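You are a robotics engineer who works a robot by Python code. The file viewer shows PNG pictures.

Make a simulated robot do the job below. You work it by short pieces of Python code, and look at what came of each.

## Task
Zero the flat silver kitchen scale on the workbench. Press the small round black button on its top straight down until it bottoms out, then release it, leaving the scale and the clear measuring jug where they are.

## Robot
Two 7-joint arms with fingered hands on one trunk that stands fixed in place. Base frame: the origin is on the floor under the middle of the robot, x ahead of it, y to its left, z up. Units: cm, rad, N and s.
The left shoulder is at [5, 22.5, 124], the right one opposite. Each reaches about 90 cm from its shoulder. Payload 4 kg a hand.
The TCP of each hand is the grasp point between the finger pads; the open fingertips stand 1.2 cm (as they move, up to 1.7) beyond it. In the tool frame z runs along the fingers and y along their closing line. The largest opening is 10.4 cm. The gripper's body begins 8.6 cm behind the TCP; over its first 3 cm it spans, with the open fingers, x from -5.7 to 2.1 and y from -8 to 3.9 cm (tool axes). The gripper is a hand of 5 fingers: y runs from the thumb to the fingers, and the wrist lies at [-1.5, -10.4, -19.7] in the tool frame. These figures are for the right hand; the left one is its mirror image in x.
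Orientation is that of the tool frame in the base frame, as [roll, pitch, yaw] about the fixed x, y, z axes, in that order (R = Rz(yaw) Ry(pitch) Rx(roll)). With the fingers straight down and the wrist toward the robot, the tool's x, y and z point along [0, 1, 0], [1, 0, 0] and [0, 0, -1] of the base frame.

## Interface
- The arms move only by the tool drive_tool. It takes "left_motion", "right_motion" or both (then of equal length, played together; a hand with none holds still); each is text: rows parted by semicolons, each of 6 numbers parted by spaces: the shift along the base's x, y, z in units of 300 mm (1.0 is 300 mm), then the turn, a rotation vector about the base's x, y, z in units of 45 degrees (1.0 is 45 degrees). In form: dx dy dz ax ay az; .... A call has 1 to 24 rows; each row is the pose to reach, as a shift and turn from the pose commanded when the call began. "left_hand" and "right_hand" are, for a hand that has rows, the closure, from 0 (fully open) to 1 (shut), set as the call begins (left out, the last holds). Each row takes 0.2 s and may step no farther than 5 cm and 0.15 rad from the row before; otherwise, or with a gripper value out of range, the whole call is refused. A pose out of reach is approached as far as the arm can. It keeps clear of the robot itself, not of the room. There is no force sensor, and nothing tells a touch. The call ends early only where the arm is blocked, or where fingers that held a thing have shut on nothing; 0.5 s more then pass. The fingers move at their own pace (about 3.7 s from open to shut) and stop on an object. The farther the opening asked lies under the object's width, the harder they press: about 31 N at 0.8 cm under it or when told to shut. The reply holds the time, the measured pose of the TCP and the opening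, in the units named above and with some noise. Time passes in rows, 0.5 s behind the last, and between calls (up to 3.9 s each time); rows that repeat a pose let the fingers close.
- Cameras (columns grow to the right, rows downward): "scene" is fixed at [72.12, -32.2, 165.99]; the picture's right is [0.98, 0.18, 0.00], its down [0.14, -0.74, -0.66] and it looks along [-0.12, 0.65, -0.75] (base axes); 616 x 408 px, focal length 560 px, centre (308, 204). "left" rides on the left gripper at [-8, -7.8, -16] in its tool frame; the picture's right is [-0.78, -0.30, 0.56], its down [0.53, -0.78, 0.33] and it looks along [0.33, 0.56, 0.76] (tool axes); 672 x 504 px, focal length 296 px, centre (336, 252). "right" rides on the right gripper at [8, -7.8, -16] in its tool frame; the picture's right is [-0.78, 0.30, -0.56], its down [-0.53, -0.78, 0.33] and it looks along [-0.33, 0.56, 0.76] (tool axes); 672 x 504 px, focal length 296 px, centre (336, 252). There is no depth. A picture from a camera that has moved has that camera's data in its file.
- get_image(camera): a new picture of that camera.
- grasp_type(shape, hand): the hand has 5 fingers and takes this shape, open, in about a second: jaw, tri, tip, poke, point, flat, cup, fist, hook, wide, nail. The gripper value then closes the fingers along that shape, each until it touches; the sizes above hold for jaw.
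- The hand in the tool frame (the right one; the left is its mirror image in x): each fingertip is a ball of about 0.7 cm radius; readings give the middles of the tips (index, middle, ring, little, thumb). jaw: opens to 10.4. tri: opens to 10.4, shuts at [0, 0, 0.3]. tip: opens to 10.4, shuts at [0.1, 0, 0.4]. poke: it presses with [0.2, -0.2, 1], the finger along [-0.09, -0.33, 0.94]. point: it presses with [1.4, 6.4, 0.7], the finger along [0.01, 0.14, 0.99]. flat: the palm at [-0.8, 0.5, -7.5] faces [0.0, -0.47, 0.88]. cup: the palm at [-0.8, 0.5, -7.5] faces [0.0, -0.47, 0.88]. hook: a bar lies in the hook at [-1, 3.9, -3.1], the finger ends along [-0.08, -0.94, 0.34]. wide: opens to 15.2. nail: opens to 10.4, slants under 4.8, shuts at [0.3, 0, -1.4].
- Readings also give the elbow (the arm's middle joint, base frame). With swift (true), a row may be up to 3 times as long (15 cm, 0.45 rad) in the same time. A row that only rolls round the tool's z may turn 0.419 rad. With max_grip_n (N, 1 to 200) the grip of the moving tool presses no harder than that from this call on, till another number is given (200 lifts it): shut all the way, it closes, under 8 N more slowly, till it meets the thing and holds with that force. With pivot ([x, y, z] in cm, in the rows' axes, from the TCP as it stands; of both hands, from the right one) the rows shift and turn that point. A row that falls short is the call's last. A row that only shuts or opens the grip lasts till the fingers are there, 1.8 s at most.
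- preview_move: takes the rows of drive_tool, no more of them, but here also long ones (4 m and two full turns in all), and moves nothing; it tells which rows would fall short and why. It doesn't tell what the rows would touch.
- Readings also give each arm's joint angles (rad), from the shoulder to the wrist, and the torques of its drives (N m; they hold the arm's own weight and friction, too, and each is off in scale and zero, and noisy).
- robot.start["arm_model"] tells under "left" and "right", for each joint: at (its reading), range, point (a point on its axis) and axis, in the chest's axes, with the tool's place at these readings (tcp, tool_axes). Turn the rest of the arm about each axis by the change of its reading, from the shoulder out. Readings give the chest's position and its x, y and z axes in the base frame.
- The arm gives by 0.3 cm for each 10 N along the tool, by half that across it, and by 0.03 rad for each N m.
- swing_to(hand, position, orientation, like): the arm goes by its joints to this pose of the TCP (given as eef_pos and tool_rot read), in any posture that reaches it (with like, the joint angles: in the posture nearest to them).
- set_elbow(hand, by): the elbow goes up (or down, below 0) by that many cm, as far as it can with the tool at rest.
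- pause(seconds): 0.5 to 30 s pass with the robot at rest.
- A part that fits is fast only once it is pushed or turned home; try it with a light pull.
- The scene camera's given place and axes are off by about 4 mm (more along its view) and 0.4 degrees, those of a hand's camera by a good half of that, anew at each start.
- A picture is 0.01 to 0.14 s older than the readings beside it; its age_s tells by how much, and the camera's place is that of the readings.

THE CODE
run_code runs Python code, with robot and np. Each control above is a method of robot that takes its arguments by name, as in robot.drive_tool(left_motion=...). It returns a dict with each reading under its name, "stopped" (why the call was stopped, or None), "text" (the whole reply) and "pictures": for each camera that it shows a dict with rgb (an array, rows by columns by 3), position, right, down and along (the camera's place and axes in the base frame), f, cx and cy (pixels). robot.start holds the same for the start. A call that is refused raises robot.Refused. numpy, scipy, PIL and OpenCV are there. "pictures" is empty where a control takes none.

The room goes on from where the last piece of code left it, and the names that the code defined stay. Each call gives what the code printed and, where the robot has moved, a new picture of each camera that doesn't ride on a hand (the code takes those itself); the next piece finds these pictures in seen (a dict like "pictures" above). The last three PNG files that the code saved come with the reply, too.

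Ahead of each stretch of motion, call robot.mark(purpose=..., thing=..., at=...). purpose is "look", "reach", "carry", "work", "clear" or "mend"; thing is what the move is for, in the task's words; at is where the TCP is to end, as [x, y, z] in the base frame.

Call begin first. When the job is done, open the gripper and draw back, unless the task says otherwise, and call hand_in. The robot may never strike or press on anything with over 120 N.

Request:
begin()

```text
The code runs in /workdir/runs/start0.
clock: 0.0
left_eef_pos: [55.67, 31.49, 112.77]
left_tool_rot: [3.141, 0.001, 1.744]
left_finger_gap: 10.36
left_shape: jaw
left_fingertips: [[-0.56, 5.81, 0.25], [1.07, 5.88, 0.49], [2.82, 5.92, -0.03], [4.29, 5.7, -1.93], [0.07, -5.94, 0.18]]
left_joint angles: [1.267, 1.056, -0.93, 1.936, 1.03, -1.585, 0.89]
left_joint torques: [13.14, 2.69, 5.05, 2.4, -0.98, 0.58, -0.05]
left_elbow: [22.93, 52.29, 119.61]
right_eef_pos: [61.54, -17.68, 111.56]
right_tool_rot: [-3.141, 0.0, 1.742]
right_finger_gap: 10.39
right_shape: jaw
right_fingertips: [[0.57, 5.75, 0.28], [-1.09, 5.86, 0.4], [-2.84, 5.9, 0.02], [-4.31, 5.66, -1.85], [-0.02, -5.89, 0.14]]
right_joint angles: [1.222, 0.66, -0.86, 1.737, 0.929, -1.578, 0.632]
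right_joint torques: [25.71, -0.01, 6.54, 2.3, -0.49, 0.97, -0.32]
right_elbow: [32.26, -42.58, 115.54]
chest position: [-0.02, 0.05, 124.0]
chest axes: [[1.0, 0.0, 0.0], [0.0, 1.0, 0.0], [0.0, 0.0, 1.0]]
at 0 s; pictures: scene
```

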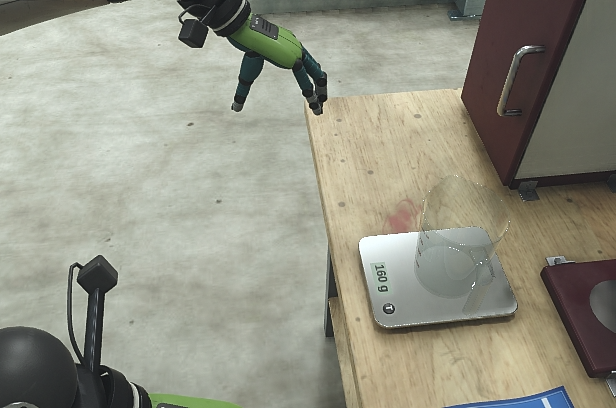

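```python
from PIL import Image
import json
print({k:v for k,v in robot.start.items() if k not in('pictures',)})
P={}
for c in ['scene','left','right']:
    r=robot.get_image(camera=c)
    p=r['pictures'][c];P[c]=p
    print(c,{k:v for k,v in p.items() if k!='rgb'})
    im=Image.fromarray(p['rgb'])
    if c=='scene':
        im=im.crop((330,160,560,360)).resize((1150,1000),Image.LANCZOS)
    im.save(c+'0.png')
```

```text
{'stopped': None, 'text': 'clock: 0.0\nleft_eef_pos: [55.67, 31.49, 112.77]\nleft_tool_rot: [3.141, 0.001, 1.744]\nleft_finger_gap: 10.36\nleft_shape: jaw\nleft_fingertips: [[-0.56, 5.81, 0.25], [1.07, 5.88, 0.49], [2.82, 5.92, -0.03], [4.29, 5.7, -1.93], [0.07, -5.94, 0.18]]\nleft_joint angles: [1.267, 1.056, -0.93, 1.936, 1.03, -1.585, 0.89]\nleft_joint torques: [13.14, 2.69, 5.05, 2.4, -0.98, 0.58, -0.05]\nleft_elbow: [22.93, 52.29, 119.61]\nright_eef_pos: [61.54, -17.68, 111.56]\nright_tool_rot: [-3.141, 0.0, 1.742]\nright_finger_gap: 10.39\nright_shape: jaw\nright_fingertips: [[0.57, 5.75, 0.28], [-1.09, 5.86, 0.4], [-2.84, 5.9, 0.02], [-4.31, 5.66, -1.85], [-0.02, -5.89, 0.14]]\nright_joint angles: [1.222, 0.66, -0.86, 1.737, 0.929, -1.578, 0.632]\nright_joint torques: [25.71, -0.01, 6.54, 2.3, -0.49, 0.97, -0.32]\nright_elbow: [32.26, -42.58, 115.54]\nchest position: [-0.02, 0.05, 124.0]\nchest axes: [[1.0, 0.0, 0.0], [0.0, 1.0, 0.0], [0.0, 0.0, 1.0]]', 'clock': 0.0, 'left_eef_pos': [55.67, 31.49, 112.77], 'left_tool_rot': [3.141, 0.001, 1.744], 'left_finger_gap': 10.36, 'left_shape': 'jaw', 'left_fingertips': [[-0.56, 5.81, 0.25], [1.07, 5.88, 0.49], [2.82, 5.92, -0.03], [4.29, 5.7, -1.93], [0.07, -5.94, 0.18]], 'left_joint angles': [1.267, 1.056, -0.93, 1.936, 1.03, -1.585, 0.89], 'left_joint torques': [13.14, 2.69, 5.05, 2.4, -0.98, 0.58, -0.05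], 'left_elbow': [22.93, 52.29, 119.61], 'right_eef_pos': [61.54, -17.68, 111.56], 'right_tool_rot': [-3.141, 0.0, 1.742], 'right_finger_gap': 10.39, 'right_shape': 'jaw', 'right_fingertips': [[0.57, 5.75, 0.28], [-1.09, 5.86, 0.4], [-2.84, 5.9, 0.02], [-4.31, 5.66, -1.85], [-0.02, -5.89, 0.14]], 'right_joint angles': [1.222, 0.66, -0.86, 1.737, 0.929, -1.578, 0.632], 'right_joint torques': [25.71, -0.01, 6.54, 2.3, -0.49, 0.97, -0.32], 'right_elbow': [32.26, -42.58, 115.54], 'chest position': [-0.02, 0.05, 124.0], 'chest axes': [[1.0, 0.0, 0.0], [0.0, 1.0, 0.0], [0.0, 0.0, 1.0]], 'arm_model': {'left': {'at': [1.26693, 1.05523, -0.93044, 1.93574, 1.02922, -1.58406, 0.88942], 'range': [[-1.15192, 2.96706], [-0.40143, 2.56563], [-2.56563, 2.56563], [0.03491, 2.51327], [-2.86234, 2.86234], [-2.00713, 2.00713], [-3.00197, 3.00197]], 'point': [[5.0, 15.5, 0.0], [5.0, 22.5, 0.0], [9.94, 31.63, -1.55], [23.16, 52.16, -4.44], [31.19, 46.32, -0.34], [45.13, 31.07, 8.42], [48.39, 31.63, 4.03]], 'axis': [[0.0, -1.0, 0.0], [0.2992, 0.0, 0.9542], [-0.4705, -0.87, 0.1475], [0.256, -0.2946, -0.9207], [-0.6209, 0.6799, -0.3902], [-0.5029, -0.7273, -0.467], [-0.5931, -0.1027, 0.7986]], 'slides': [False, False, False, False, False, False, False], 'tcp': [55.68, 31.37, -11.3], 'tool_axes': [[-0.1716, 0.9852, -0.0007], [0.9852, 0.1716, 0.0001], [0.0003, -0.0007, -1.0]]}, 'right': {'at': [1.22103, 0.65991, -0.86062, 1.73643, 0.92782, -1.57848, 0.63216], 'range': [[-1.15192, 2.96706], [-0.40143, 2.56563], [-2.56563, 2.56563], [0.03491, 2.51327], [-2.86234, 2.86234], [-2.00713, 2.00713], [-3.00197, 3.00197]], 'point': [[5.0, -15.5, 0.0], [5.0, -22.5, 0.0], [12.79, -28.94, -2.84], [32.3, -42.76, -8.57], [39.56, -36.46, -3.76], [51.43, -20.93, 7.27], [54.69, -20.36, 2.88]], 'axis': [[0.0, -1.0,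 0.0], [-0.3427, 0.0, -0.9395], [0.7422, -0.613, -0.2707], [-0.1156, -0.5151, 0.8493], [0.5287, 0.692, 0.4916], [0.6037, -0.7136, 0.3553], [0.5926, 0.1037, -0.7988]], 'slides': [False, False, False, False, False, False, False], 'tcp': [61.45, -17.66, -12.46], 'tool_axes': [[-0.1719, 0.9851, 0.0003], [0.9851, 0.1719, -0.0003], [-0.0003, 0.0002, -1.0]]}}}
scene {'position': array([ 72.12, -32.2 , 165.99]), 'right': array([0.9831, 0.1833, 0.    ]), 'down': array([ 0.1377, -0.7386, -0.66  ]), 'along': array([-0.121 ,  0.6488, -0.7513]), 'f': 560.5, 'cx': 308.0, 'cy': 204.0, 'age_s': 0.057}
left {'position': array([ 49.33,  22.11, 128.63]), 'right': array([-0.157 , -0.8154, -0.5571]), 'down': array([-0.8572,  0.3928, -0.3331]), 'along': array([ 0.4904,  0.4253, -0.7607]), 'f': 295.5, 'cx': 336.0, 'cy': 252.0, 'age_s': 0.054}
right {'position': array([ 52.43, -11.2 , 127.57]), 'right': array([ 0.4259, -0.7139,  0.5559]), 'down': array([-0.6742, -0.6601, -0.3311]), 'along': array([ 0.6033, -0.2337, -0.7625]), 'f': 295.5, 'cx': 336.0, 'cy': 252.0, 'age_s': 0.021}
at 0 s; pictures: scene0.png, left0.png, right0.png
```

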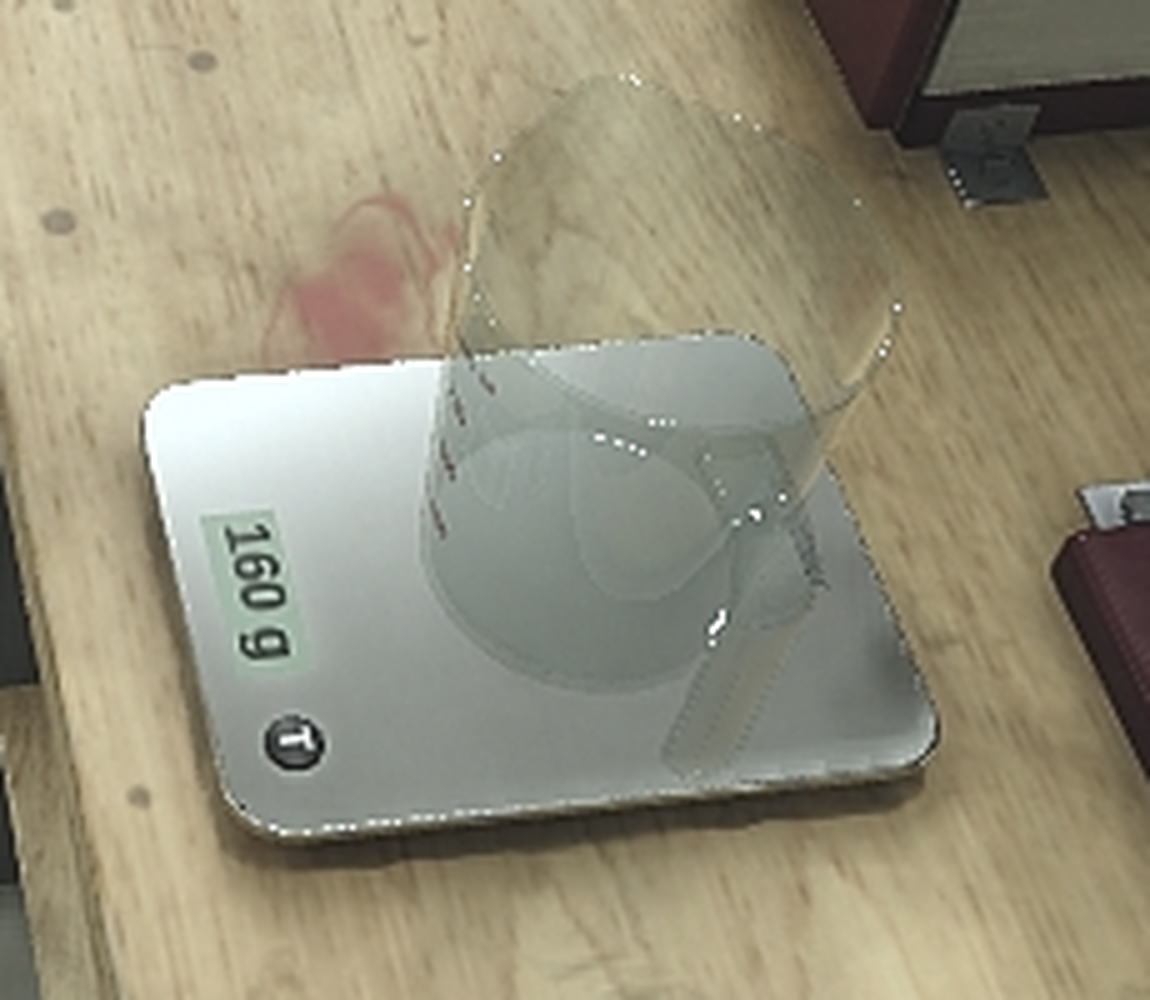

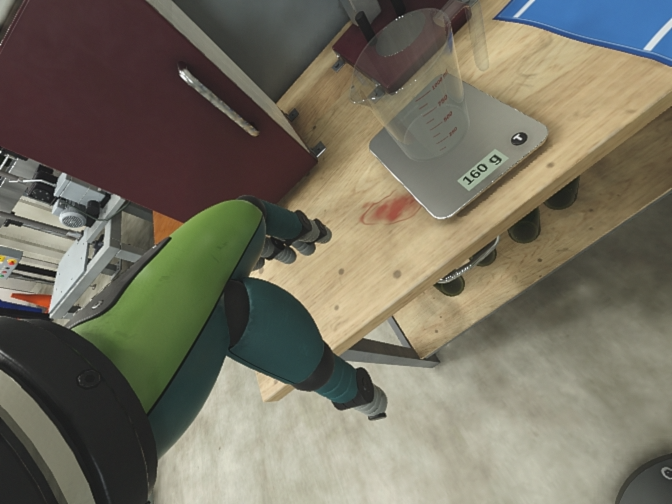

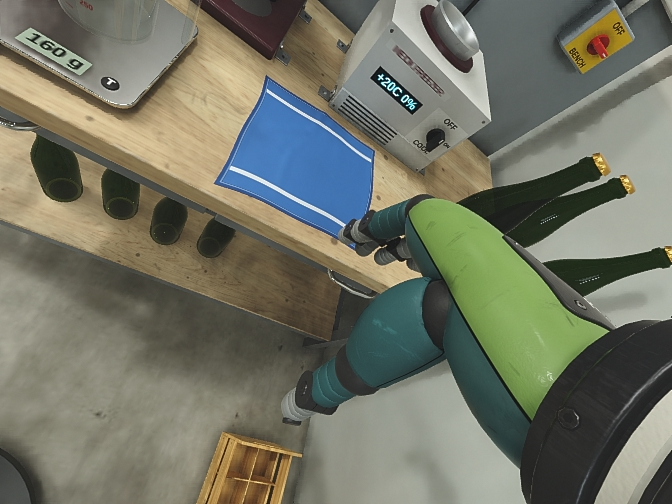

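```python
def ray(p,u,v):
    d=p['along']+p['right']*(u-p['cx'])/p['f']+p['down']*(v-p['cy'])/p['f']
    return np.array(p['position'],float),d/np.linalg.norm(d)
def tri(obs):
    A=np.zeros((3,3));b=np.zeros(3)
    for p,u,v in obs:
        o,d=ray(p,u,v);M=np.eye(3)-np.outer(d,d);A+=M;b+=M@o
    X=np.linalg.solve(A,b)
    return X,[np.round(proj(p,X)-[u,v],1) for p,u,v in obs]
def proj(p,X):
    d=np.array(X)-p['position'];z=d@p['along']
    return np.array([p['cx']+p['f']*(d@p['right'])/z,p['cy']+p['f']*(d@p['down'])/z])
def onz(p,u,v,z):
    o,d=ray(p,u,v);return o+d*(z-o[2])/d[2]
def crop(p,u,v,r=20,s=20):
    return Image.fromarray(p['rgb']).crop((u-r,v-r,u+r,v+r)).resize((2*r*s,2*r*s),Image.BICUBIC)
W=Image.new('RGB',(1800,600))
for i,(c,u,v) in enumerate([('scene',389,309),('left',519,138),('right',110,83)]):
    W.paste(crop(P[c],u,v,15,20),(600*i,0))
W.save('b.png')
print(tri([(P['scene'],389,308.7),(P['left'],519.5,138.5),(P['right'],110.5,83.5)]))
```

```text
(array([76.16851377, 13.37006505, 91.96568155]), [array([ 0.6, -0.4]), array([1.2, 0.9]), array([ 0.3, -0.5])])
at 0 s; pictures: b.png
```

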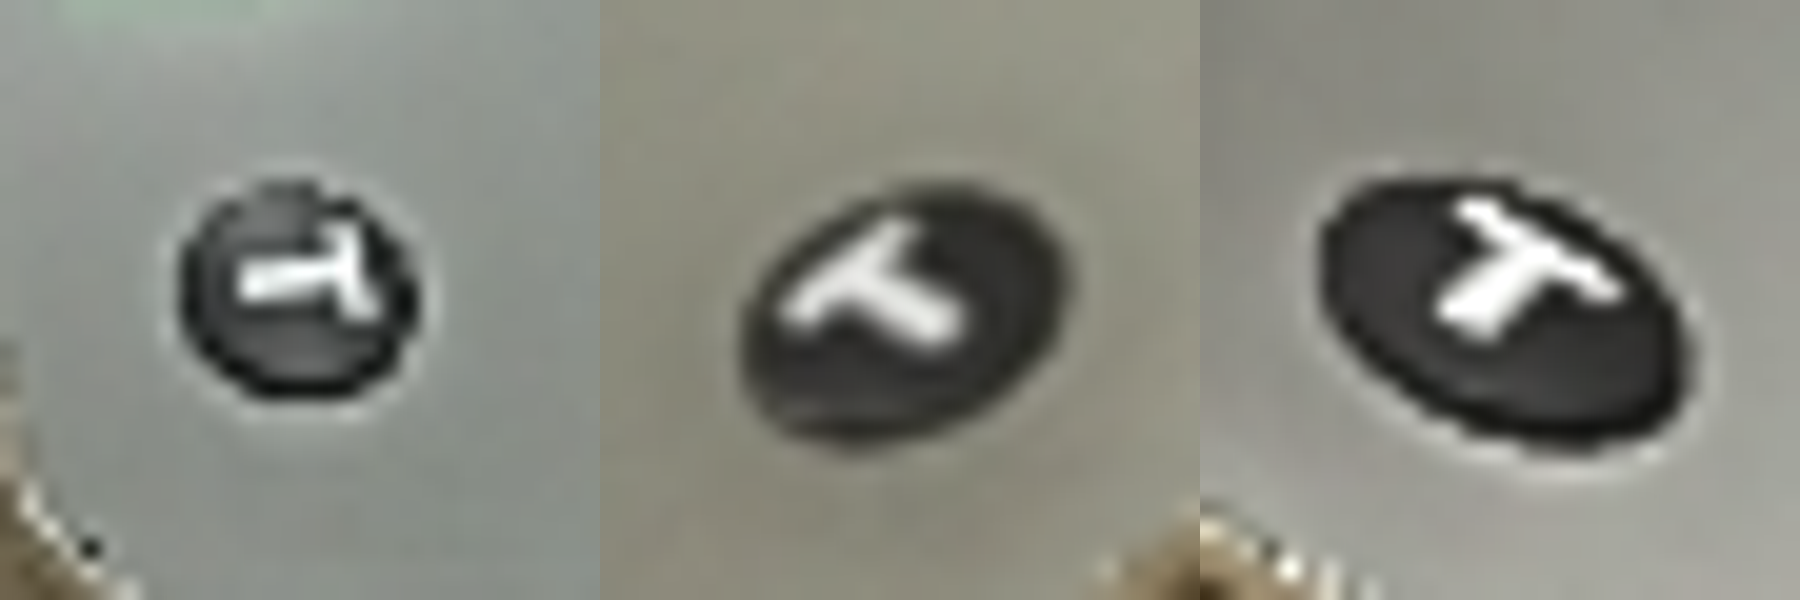

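```python
print('T',tri([(P['scene'],389.2,308.0),(P['left'],518.8,137.8),(P['right'],110.5,82.0)]))
print('Tfoot',tri([(P['scene'],386,308.3),(P['left'],521.8,139.6),(P['right'],107.9,84.4)]))
print('Tjunc',tri([(P['scene'],391.5,307.5),(P['left'],516.6,136.4),(P['right'],111.8,80.5)]))
S=P['scene']
for n,(u,v) in dict(c1=(150,390),c2=(250,830),c3=(935,750),c4=(770,335),jb=(585,560),jl=(420,560),jn=(600,693)).items():
    print(n,onz(S,330+u/5,160+v/5,91.9).round(1))
print('spout',tri([(S,330+625/5,160+75/5),(P['left'],354,99)]))
for z in (104,106,108):
  print(z,[onz(S,330+u/5,160+v/5,z).round(1) for u,v in [(466,260),(660,425),(898,310),(625,75),(780,620)]])
Image.fromarray(P['left']['rgb']).crop((330,0,570,230)).resize((1200,1150),Image.LANCZOS).save('l.png')
Image.fromarray(P['right']['rgb']).crop((0,0,240,160)).resize((1200,800),Image.LANCZOS).save('r.png')
```

```text
T (array([76.19749114, 13.41337255, 92.12801501]), [array([ 0.8, -0.5]), array([1.3, 0.8]), array([ 0.2, -0.4])])
Tfoot (array([75.72020035, 13.26881876, 92.12477311]), [array([ 0.7, -0.5]), array([1.4, 1. ]), array([ 0.3, -0.5])])
Tjunc (array([76.51731037, 13.53491086, 92.14295669]), [array([ 0.7, -0.4]), array([1.3, 1. ]), array([ 0.3, -0.7])])
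c1 [70.1 25.9 91.9]
c2 [75.  10.2 91.9]
c3 [95.1 16.6 91.9]
c4 [90.5 32.1 91.9]
jb [84.6 21.7 91.9]
jl [79.4 20.7 91.9]
jn [85.1 16.8 91.9]
spout (array([ 82.75983741,  28.49528084, 106.40401055]), [array([-1. ,  1.7]), array([-2.2, -0.8])])
104 [array([ 78.9,  22.9, 104. ]), array([ 84.5,  17.8, 104. ]), array([ 91.1,  23.3, 104. ]), array([ 83.3,  31.3, 104. ]), array([ 87.6,  11.9, 104. ])]
106 [array([ 78.7,  21.1, 106. ]), array([ 84.1,  16.2, 106. ]), array([ 90.5,  21.5, 106. ]), array([ 83. ,  29.3, 106. ]), array([ 87.1,  10.5, 106. ])]
108 [array([ 78.4,  19.3, 108. ]), array([ 83.7,  14.6, 108. ]), array([ 89.9,  19.7, 108. ]), array([ 82.6,  27.2, 108. ]), array([ 86.6,   9.1, 108. ])]
at 0 s; pictures: l.png, r.png
```

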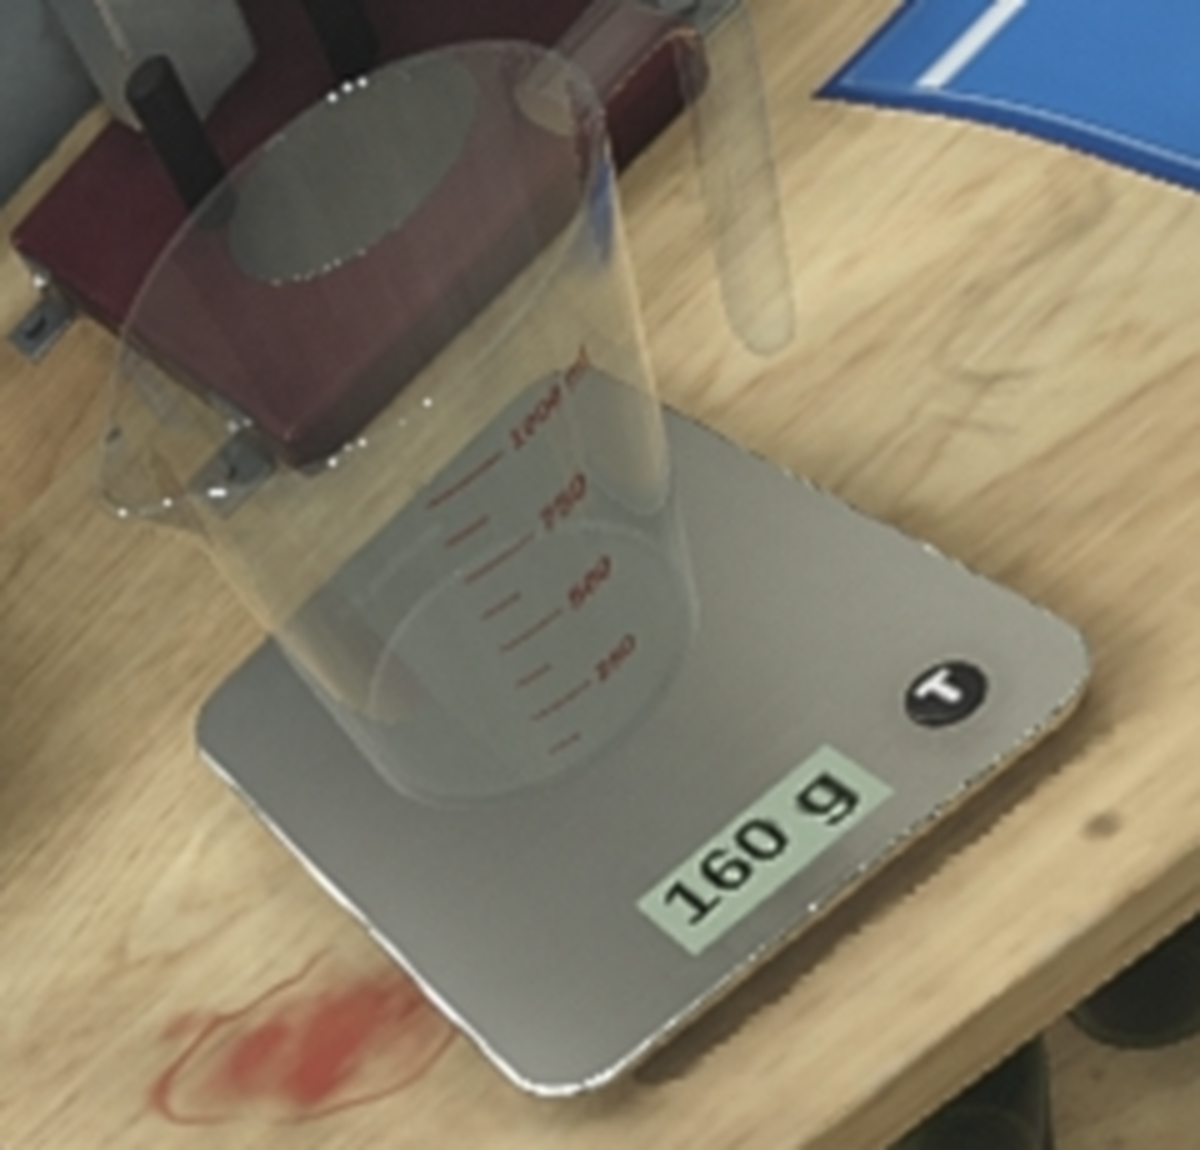

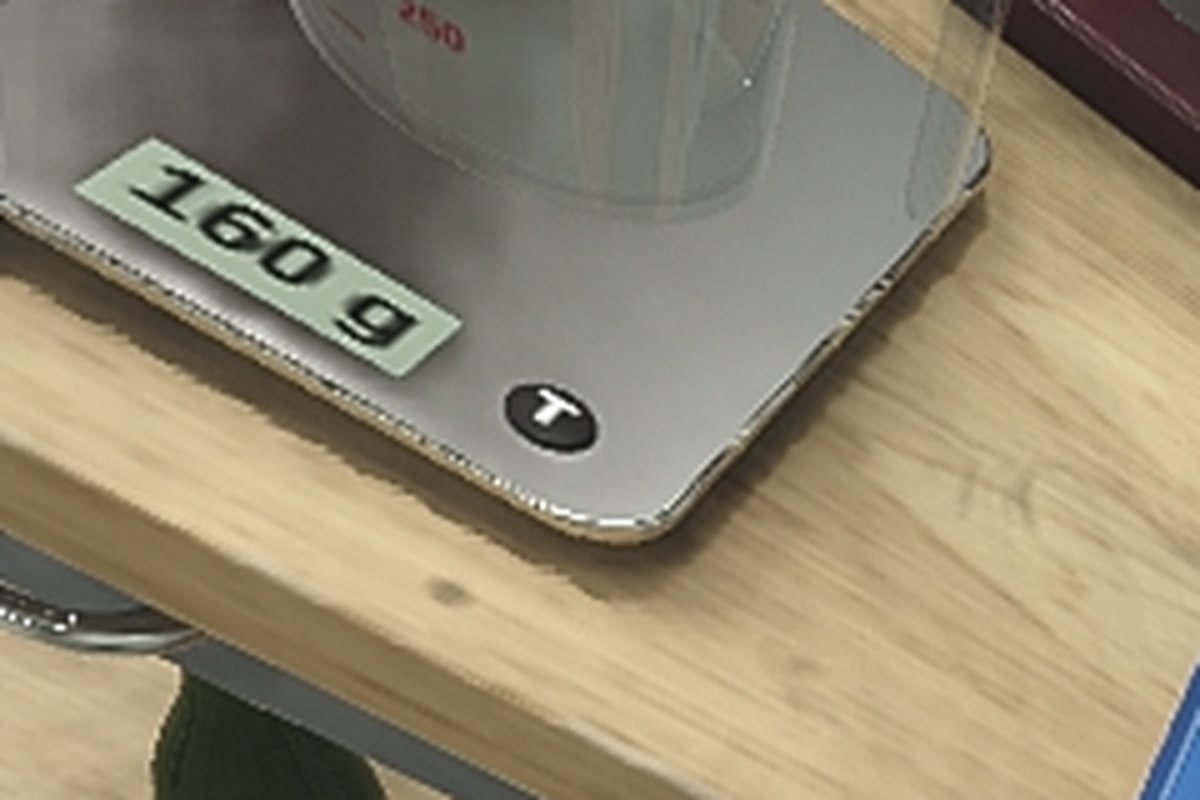

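```python
from scipy.spatial.transform import Rotation as Rot
B=np.array([76.17,13.40,92.13])
def Rof(r): return Rot.from_euler('xyz',r['left_tool_rot'])
psi=np.radians(25);tilt=np.radians(17)
Rg=Rot.from_euler('z',psi)*Rot.from_euler('y',-tilt)*Rot.from_euler('xyz',[np.pi,0,np.pi/2])
print('finger dir',Rg.apply([0.09,-0.33,0.94]))
tipT=np.array([-0.2,-0.2,1.0])
hover=B+[0,0,3.0]-Rg.apply(tipT)
robot.mark(purpose='reach',thing='small round black button on the kitchen scale',at=hover.round(2).tolist())
r=robot.grasp_type(shape='poke',hand='left')
print(r['text'])
def fmt(rows): return '; '.join(' '.join('%.5f'%x for x in np.r_[np.array(d)/30,np.array(a)/(np.pi/4)]) for d,a in rows)
p0=np.array(r['left_eef_pos']);R0=Rof(r)
rv=(Rg*R0.inv()).as_rotvec()
N=14;rows=[]
for i in range(1,N+1):
    t=i/N;s=t*t*(3-2*t)
    c=np.array([hover[0]-3,hover[1]-1,p0[2]-3])
    p=(1-s)**2*p0+2*s*(1-s)*c+s*s*hover
    rows.append((p-p0,rv*min(1,s*1.25)))
    R=Rot.from_rotvec(rows[-1][1])*R0
    pts=np.array([[x,y,z] for x in np.linspace(-2.3,5.8,5) for y in (-5.5,0,4.1) for z in np.linspace(-12.9,-1,6)])
    w=p+R.apply(pts)
    rad=5.2+0.9*np.clip((w[:,2]-92)/14.5,0,1)
    d=np.hypot(np.maximum(np.hypot(w[:,0]-84.6,w[:,1]-21.7)-rad,0),np.maximum(w[:,2]-106.6,0))
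    print(p.round(1),d.min().round(1))
print(robot.preview_move(left_motion=fmt(rows))['text'])
Image.fromarray(robot.get_image(camera='left')['pictures']['left']['rgb']).save('l.png')
```

```text
finger dir [-0.07496874  0.06434551 -0.99540913]
clock: 1.6
left_eef_pos: [55.66, 31.49, 112.77]
left_tool_rot: [3.141, 0.001, 1.744]
left_finger_gap: 0.03
left_shape: poke
left_fingertips: [[-0.23, 0.4, 0.43], [0.96, -0.29, -4.5], [2.49, -0.87, -5.03], [3.81, -0.99, -5.68], [-1.14, -0.01, -3.71]]
left_joint angles: [1.267, 1.056, -0.93, 1.936, 1.03, -1.585, 0.89]
left_joint torques: [13.3, 2.66, 4.83, 2.47, -0.87, 0.61, -0.1]
left_elbow: [22.83, 52.22, 119.74]
right_eef_pos: [61.54, -17.68, 111.56]
right_tool_rot: [-3.141, 0.0, 1.742]
right_finger_gap: 10.39
right_shape: jaw
right_fingertips: [[0.57, 5.75, 0.28], [-1.09, 5.86, 0.4], [-2.84, 5.9, 0.02], [-4.31, 5.66, -1.85], [-0.02, -5.89, 0.14]]
right_joint angles: [1.222, 0.66, -0.86, 1.737, 0.929, -1.578, 0.632]
right_joint torques: [25.98, 0.18, 6.4, 1.84, -0.45, 0.85, -0.15]
right_elbow: [32.26, -42.58, 115.54]
chest position: [-0.02, 0.05, 124.0]
chest axes: [[1.0, 0.0, 0.0], [0.0, 1.0, 0.0], [0.0, 0.0, 1.0]]
[ 56.2  30.9 112.7] 20.4
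[ 57.5  29.5 112.4] 18.7
[ 59.6  27.3 111.9] 16.3
[ 62.   24.8 111.2] 13.5
[ 64.5  22.1 110.1] 10.7
[ 67.1  19.7 108.8] 8.2
[ 69.4  17.5 107.1] 6.2
[ 71.4  15.8 105.2] 4.6
[ 73.   14.7 103.2] 3.7
[ 74.2  13.9 101.1] 3.2
[75.1 13.6 99.2] 2.7
[75.6 13.5 97.6] 2.3
[75.9 13.5 96.5] 2.1
[76.  13.5 96.1] 2.0
every row is in reach
left fingertips at the last pose, as now bent (base frame): [[76.5, 13.4, 95.8], [74.1, 13.5, 100.3], [72.9, 14.7, 100.6], [72.1, 15.8, 101.3], [75.5, 11.9, 99.6]]
at 2 s; pictures: scene, l.png
```

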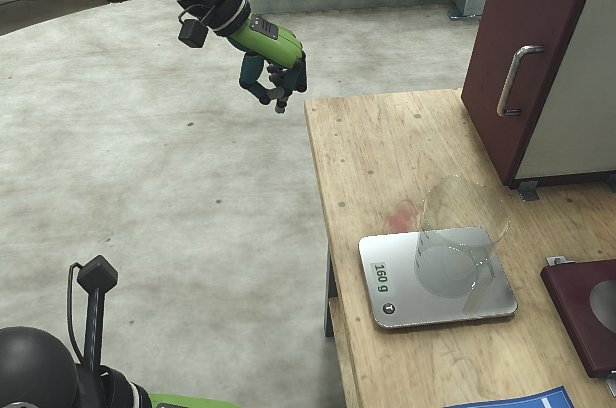

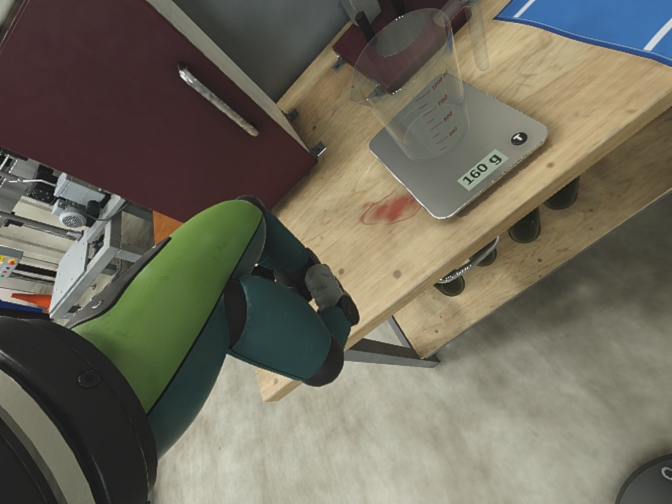

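```python
tipT=np.array([-0.22,0.07,1.08])
hover=B+[0,0,2.0]-Rg.apply(tipT)
rows=[]
for i in range(1,N+1):
    t=i/N;s=t*t*(3-2*t)
    c=np.array([hover[0]-3,hover[1]-1,p0[2]-3])
    p=(1-s)**2*p0+2*s*(1-s)*c+s*s*hover
    rows.append((p-p0,rv*min(1,s*1.25)))
robot.mark(purpose='reach',thing='small round black button on the kitchen scale',at=hover.round(2).tolist())
r=robot.drive_tool(left_motion=fmt(rows))
print(hover,r['stopped'],r['text'])
def snap(r,name):
    Q={c:robot.get_image(camera=c)['pictures'][c] for c in ['scene','left','right']}
    ball=np.array(r['left_eef_pos'])+Rof(r).apply(r['left_fingertips'][0])
    print('ball',ball.round(2))
    W=Image.new('RGB',(1800,600))
    for i,c in enumerate(Q):
        u,v=proj(Q[c],B+[0,0,1]).round().astype(int)
        W.paste(crop(Q[c],u,v,30,10),(600*i,0))
        print(c,'origin',u-30,v-30,'ball px',proj(Q[c],ball).round(1),'B px',proj(Q[c],B).round(1))
    W.save(name+'_zoom.png')
    Image.fromarray(Q['left']['rgb']).save(name+'_l.png');Image.fromarray(Q['right']['rgb']).save(name+'_r.png')
    return Q
Q=snap(r,'hover')
```

```text
[75.73017748 13.43765053 95.14234312] None clock: 4.9
left_eef_pos: [75.61, 13.17, 95.0]
left_tool_rot: [2.845, -0.001, 2.006]
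left_finger_gap: 0.03
left_shape: poke
left_fingertips: [[-0.27, 0.05, 0.32], [0.78, -0.37, -4.73], [2.5, -0.64, -5.51], [3.64, -0.83, -6.09], [-0.62, -0.45, -4.08]]
left_joint angles: [1.18, 0.29, -1.274, 1.157, 0.243, -1.311, 1.37]
left_joint torques: [19.24, -0.95, 4.47, 3.99, -1.6, 0.3, -0.14]
left_elbow: [36.63, 30.74, 111.64]
right_eef_pos: [61.54, -17.69, 111.56]
right_tool_rot: [-3.141, 0.0, 1.742]
right_finger_gap: 10.39
right_shape: jaw
right_fingertips: [[0.57, 5.75, 0.28], [-1.09, 5.86, 0.4], [-2.84, 5.9, 0.02], [-4.31, 5.66, -1.85], [-0.02, -5.89, 0.14]]
right_joint angles: [1.222, 0.66, -0.86, 1.737, 0.929, -1.578, 0.632]
right_joint torques: [25.37, 0.45, 6.23, 1.98, -0.35, 0.96, -0.17]
right_elbow: [32.26, -42.58, 115.54]
left joints allow a turn about the tool's z of: [1.92, -1.047]
chest position: [-0.02, 0.05, 124.0]
chest axes: [[1.0, 0.0, 0.0], [0.0, 1.0, 0.0], [0.0, 0.0, 1.0]]
ball [75.85 12.99 94.71]
scene origin 361 274 ball px [389.3 300.5] B px [389.8 307.5]
left origin 329 283 ball px [349.1 306.1] B px [366.9 318.6]
right origin 80 45 ball px [110.8  67.9] B px [110.6  81.6]
at 5 s; pictures: scene, hover_zoom.png, hover_l.png, hover_r.png
```

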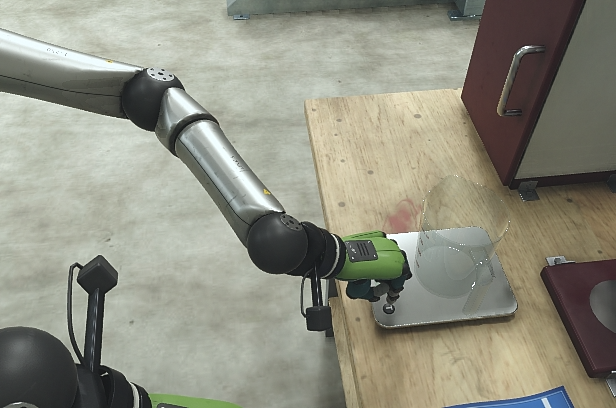

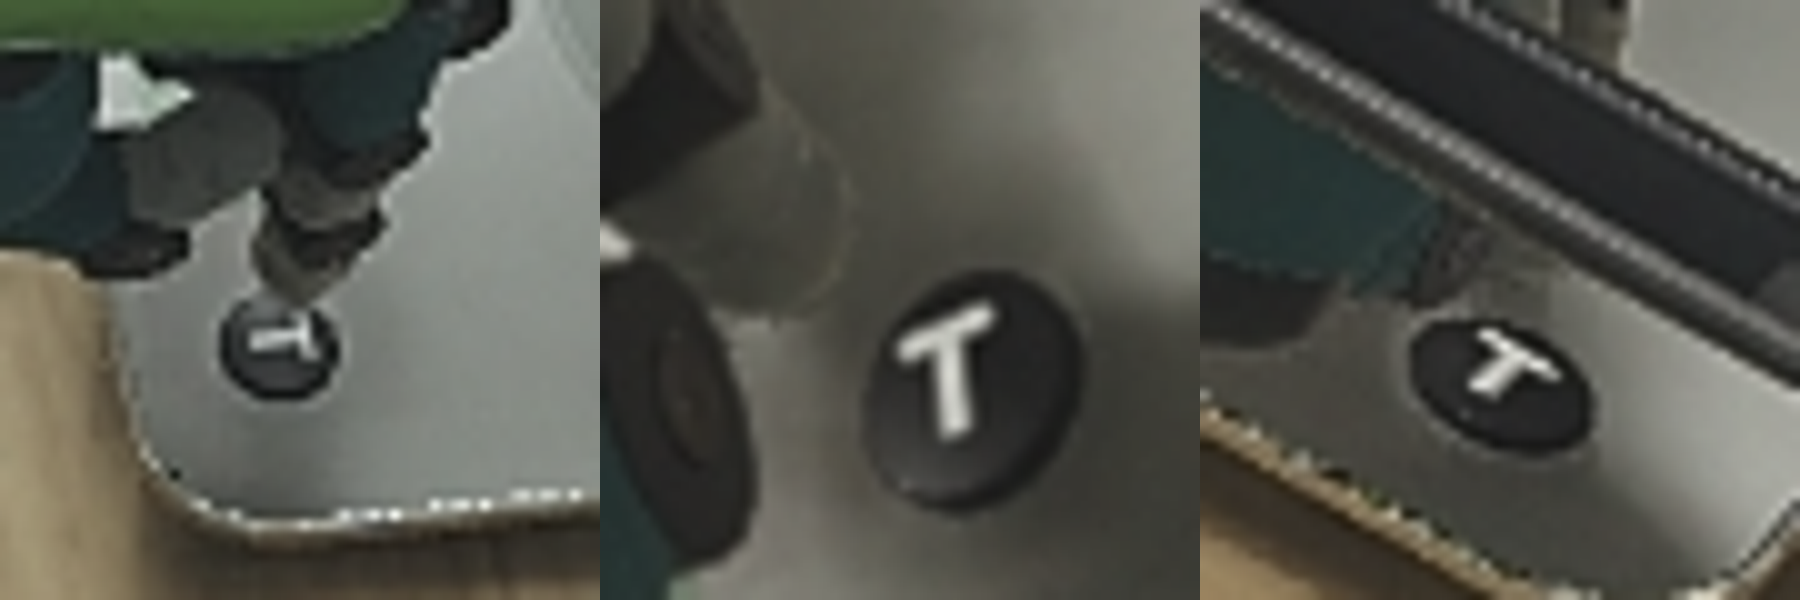

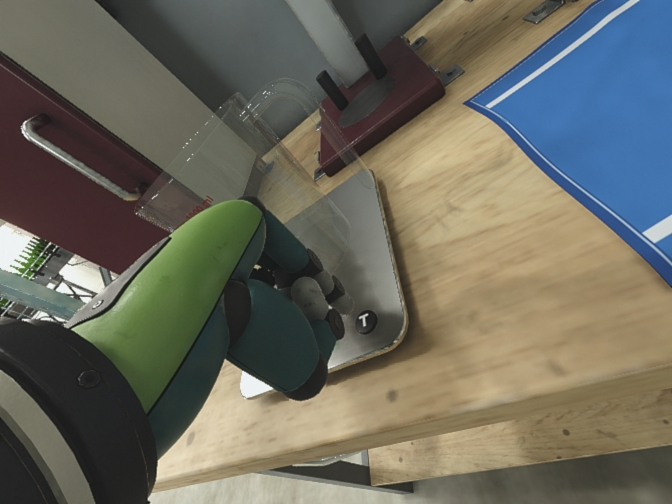

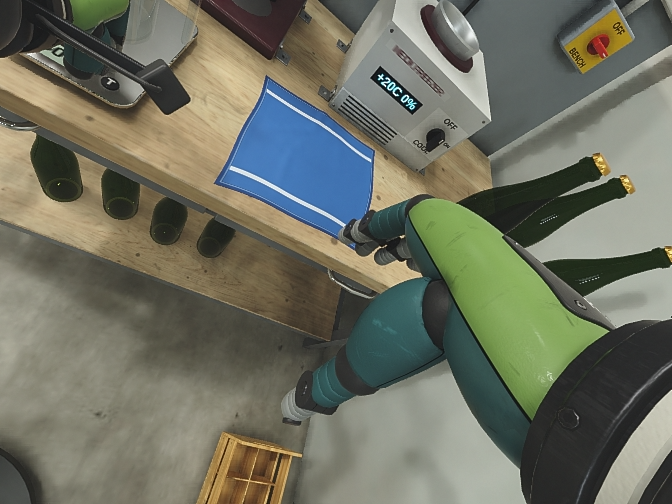

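```python
g=robot.get_image(camera='left');print(g['text'])
L=g['pictures']['left']
print('T',tri([(P['scene'],389.2,308.0),(P['left'],518.8,137.8),(P['right'],110.5,82.0),(L,364.3,320.3)]))
print('T LL',tri([(P['left'],518.8,137.8),(L,364.3,320.3)]))
print('T on z',onz(L,364.3,320.3,92.13))
print('ball',tri([(Q['scene'],390.7,299.8),(L,344.8,305),(Q['right'],110,70.5)]))
print('thumb knuckle',tri([(Q['scene'],349,293),(L,310,392)]))
crop(L,340,325,90,6).save('l.png')
crop(Q['scene'],375,285,60,9).save('s.png')
crop(Q['right'],90,60,60,9).save('r.png')
```

```text
taken
T (array([76.13170697, 13.43555125, 92.18385432]), [array([ 0.4, -0.9]), array([1.4, 1. ]), array([-0.5, -0.7]), array([ 1.6, -1.5])])
T LL (array([76.0973278 , 13.51987693, 92.33251344]), [array([0.7, 0.8]), array([-0.6, -1.8])])
T on z [76.05443554 13.59711703 92.13      ]
ball (array([76.02038043, 13.36001073, 94.33624052]), [array([-0.3,  0. ]), array([3.7, 1.8]), array([-0.7, -3. ])])
thumb knuckle (array([69.91677957, 11.02424878, 98.14032765]), [array([-0.3, -0.3]), array([ 1. , -0.9])])
at 5 s; pictures: l.png, s.png, r.png
```

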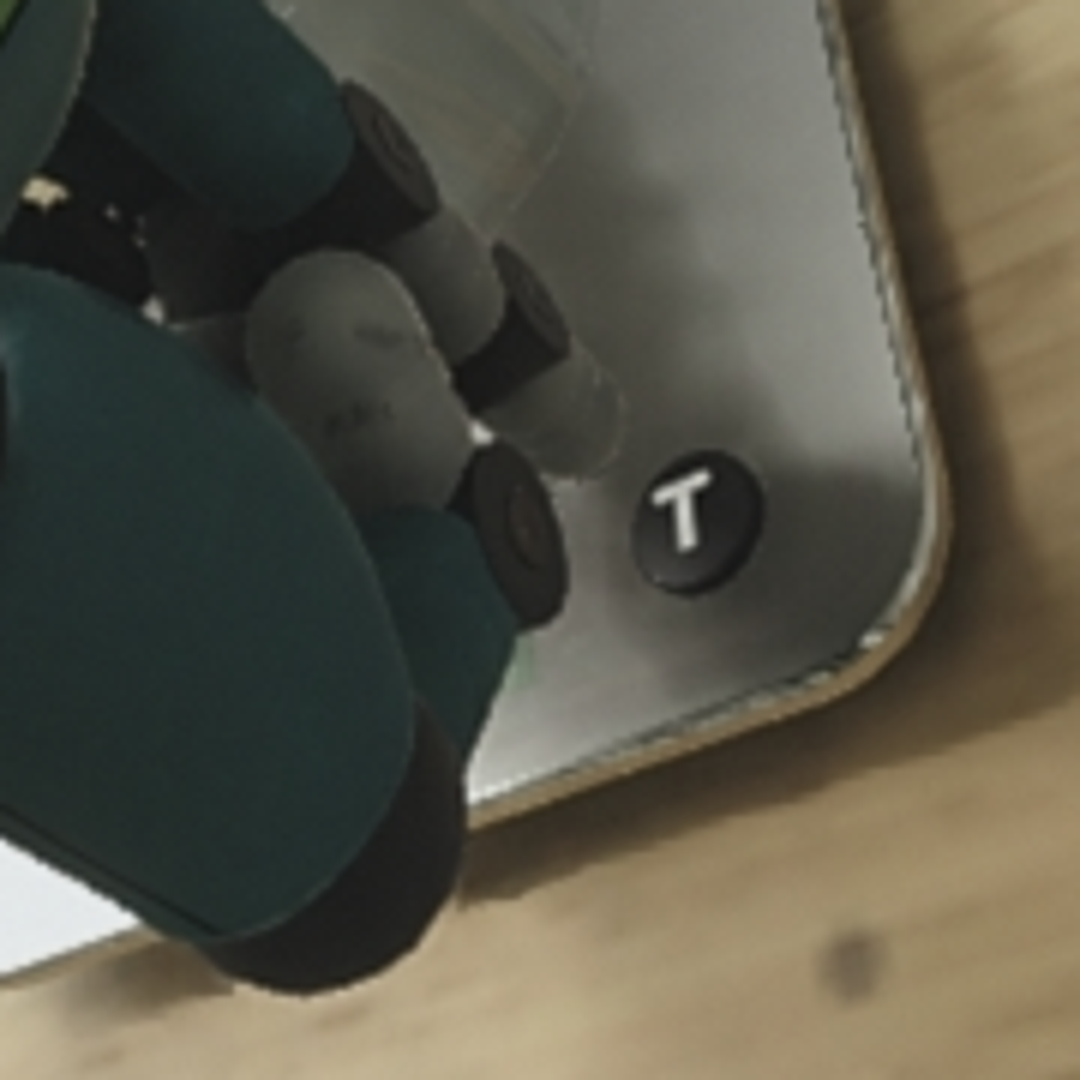

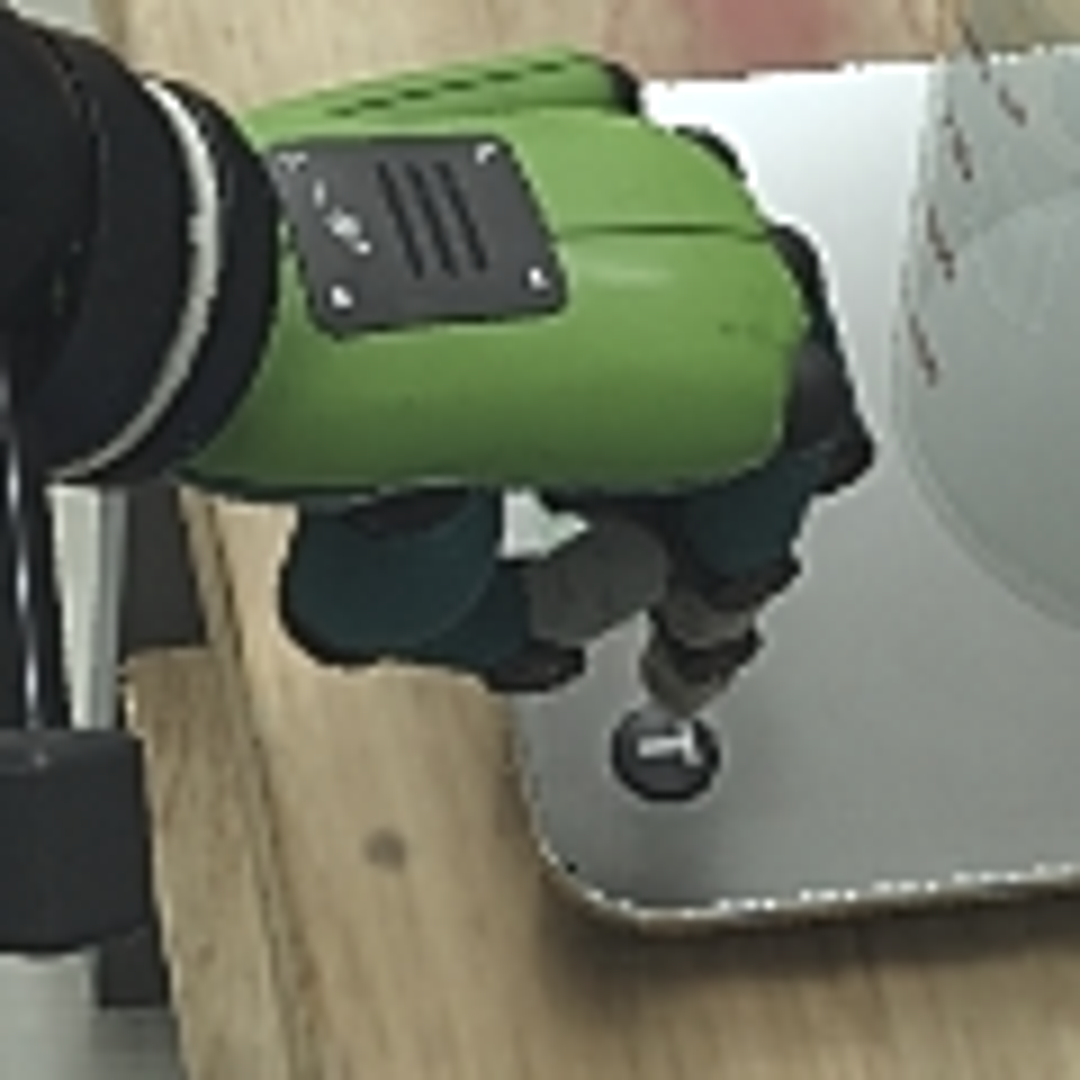

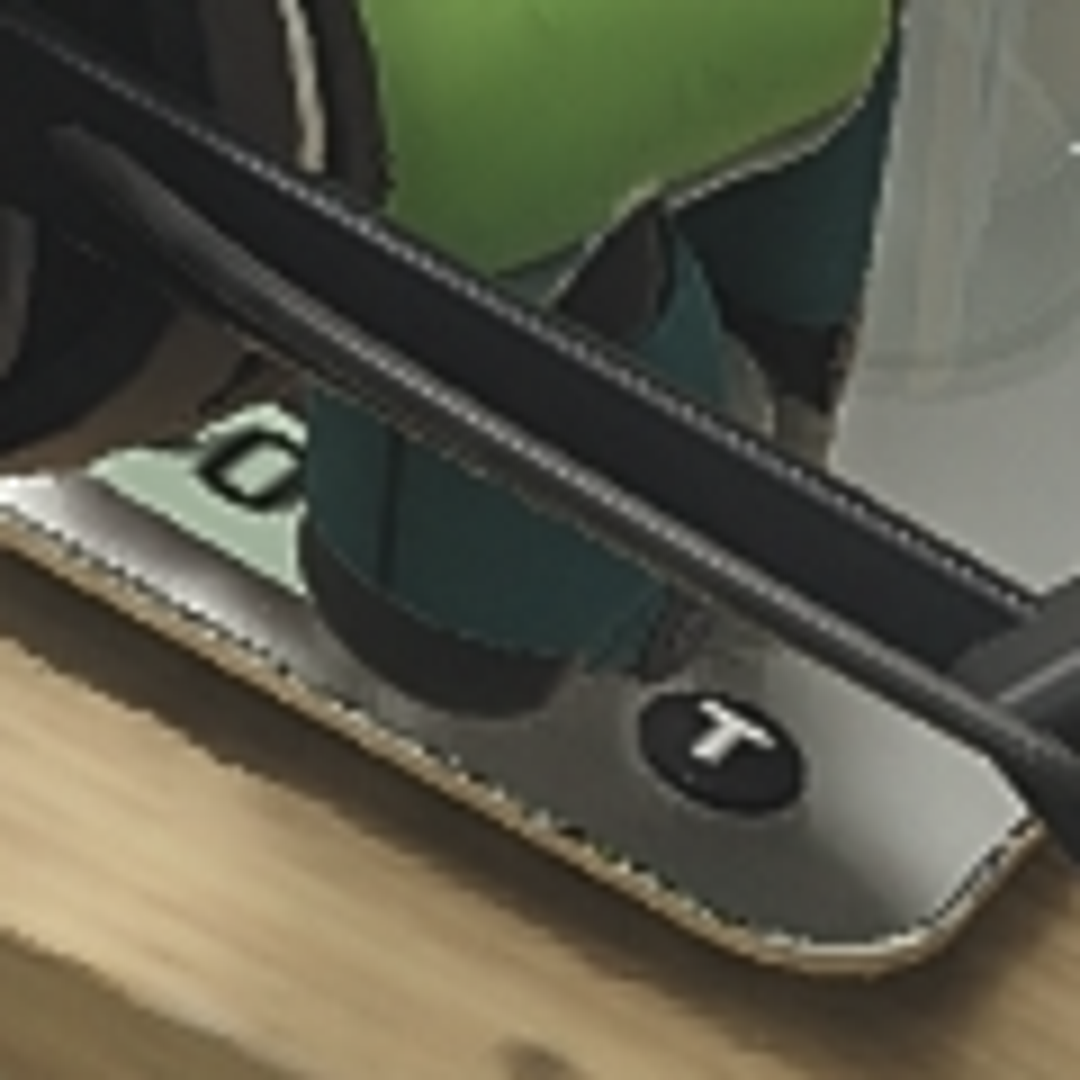

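```python
r_h=r
off=np.array([0.15,0.22,0])
dz=[0.5,1.1,1.55,1.85,2.1,2.3,2.45,2.55]
rows=[(off*min(1,(i+1)/2)+[0,0,-d],[0,0,0]) for i,d in enumerate(dz)]
robot.mark(purpose='work',thing='small round black button on the kitchen scale',at=(np.array(r['left_eef_pos'])+rows[-1][0]).round(2).tolist())
r=robot.drive_tool(left_motion=fmt(rows))
print(r['stopped'],r['text'])
Q2=snap(r,'press')
crop(Q2['left'],340,325,90,6).save('press_r.png')
```

```text
None clock: 7.0
left_eef_pos: [75.98, 13.44, 92.7]
left_tool_rot: [2.844, 0.001, 2.007]
left_finger_gap: 0.03
left_shape: poke
left_fingertips: [[-0.18, -0.01, 0.29], [0.78, -0.37, -4.73], [2.5, -0.64, -5.51], [3.64, -0.83, -6.09], [-0.62, -0.45, -4.08]]
left_joint angles: [1.148, 0.279, -1.279, 1.119, 0.211, -1.267, 1.389]
left_joint torques: [16.62, -0.73, 3.2, 2.97, -0.57, 0.28, -0.08]
left_elbow: [36.38, 30.33, 110.25]
right_eef_pos: [61.51, -17.68, 111.58]
right_tool_rot: [-3.141, 0.0, 1.742]
right_finger_gap: 10.39
right_shape: jaw
right_fingertips: [[0.57, 5.75, 0.28], [-1.09, 5.86, 0.4], [-2.84, 5.9, 0.02], [-4.31, 5.66, -1.85], [-0.02, -5.89, 0.14]]
right_joint angles: [1.222, 0.66, -0.86, 1.737, 0.929, -1.578, 0.632]
right_joint torques: [25.52, 0.04, 6.04, 2.22, -0.42, 0.84, -0.16]
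right_elbow: [32.26, -42.58, 115.54]
left joints allow a turn about the tool's z of: [1.92, -0.873]
chest position: [-0.06, 0.05, 124.0]
chest axes: [[1.0, 0.0001, 0.0003], [-0.0001, 1.0, 0.0], [-0.0003, 0.0, 1.0]]
ball [76.12 13.31 92.42]
scene origin 361 274 ball px [389.6 307. ] B px [389.8 307.5]
left origin 310 269 ball px [347.9 304.6] B px [349.6 306.1]
right origin 81 45 ball px [111.1  80.6] B px [110.8  81.8]
at 7 s; pictures: scene, press_zoom.png, press_l.png, press_r.png
```

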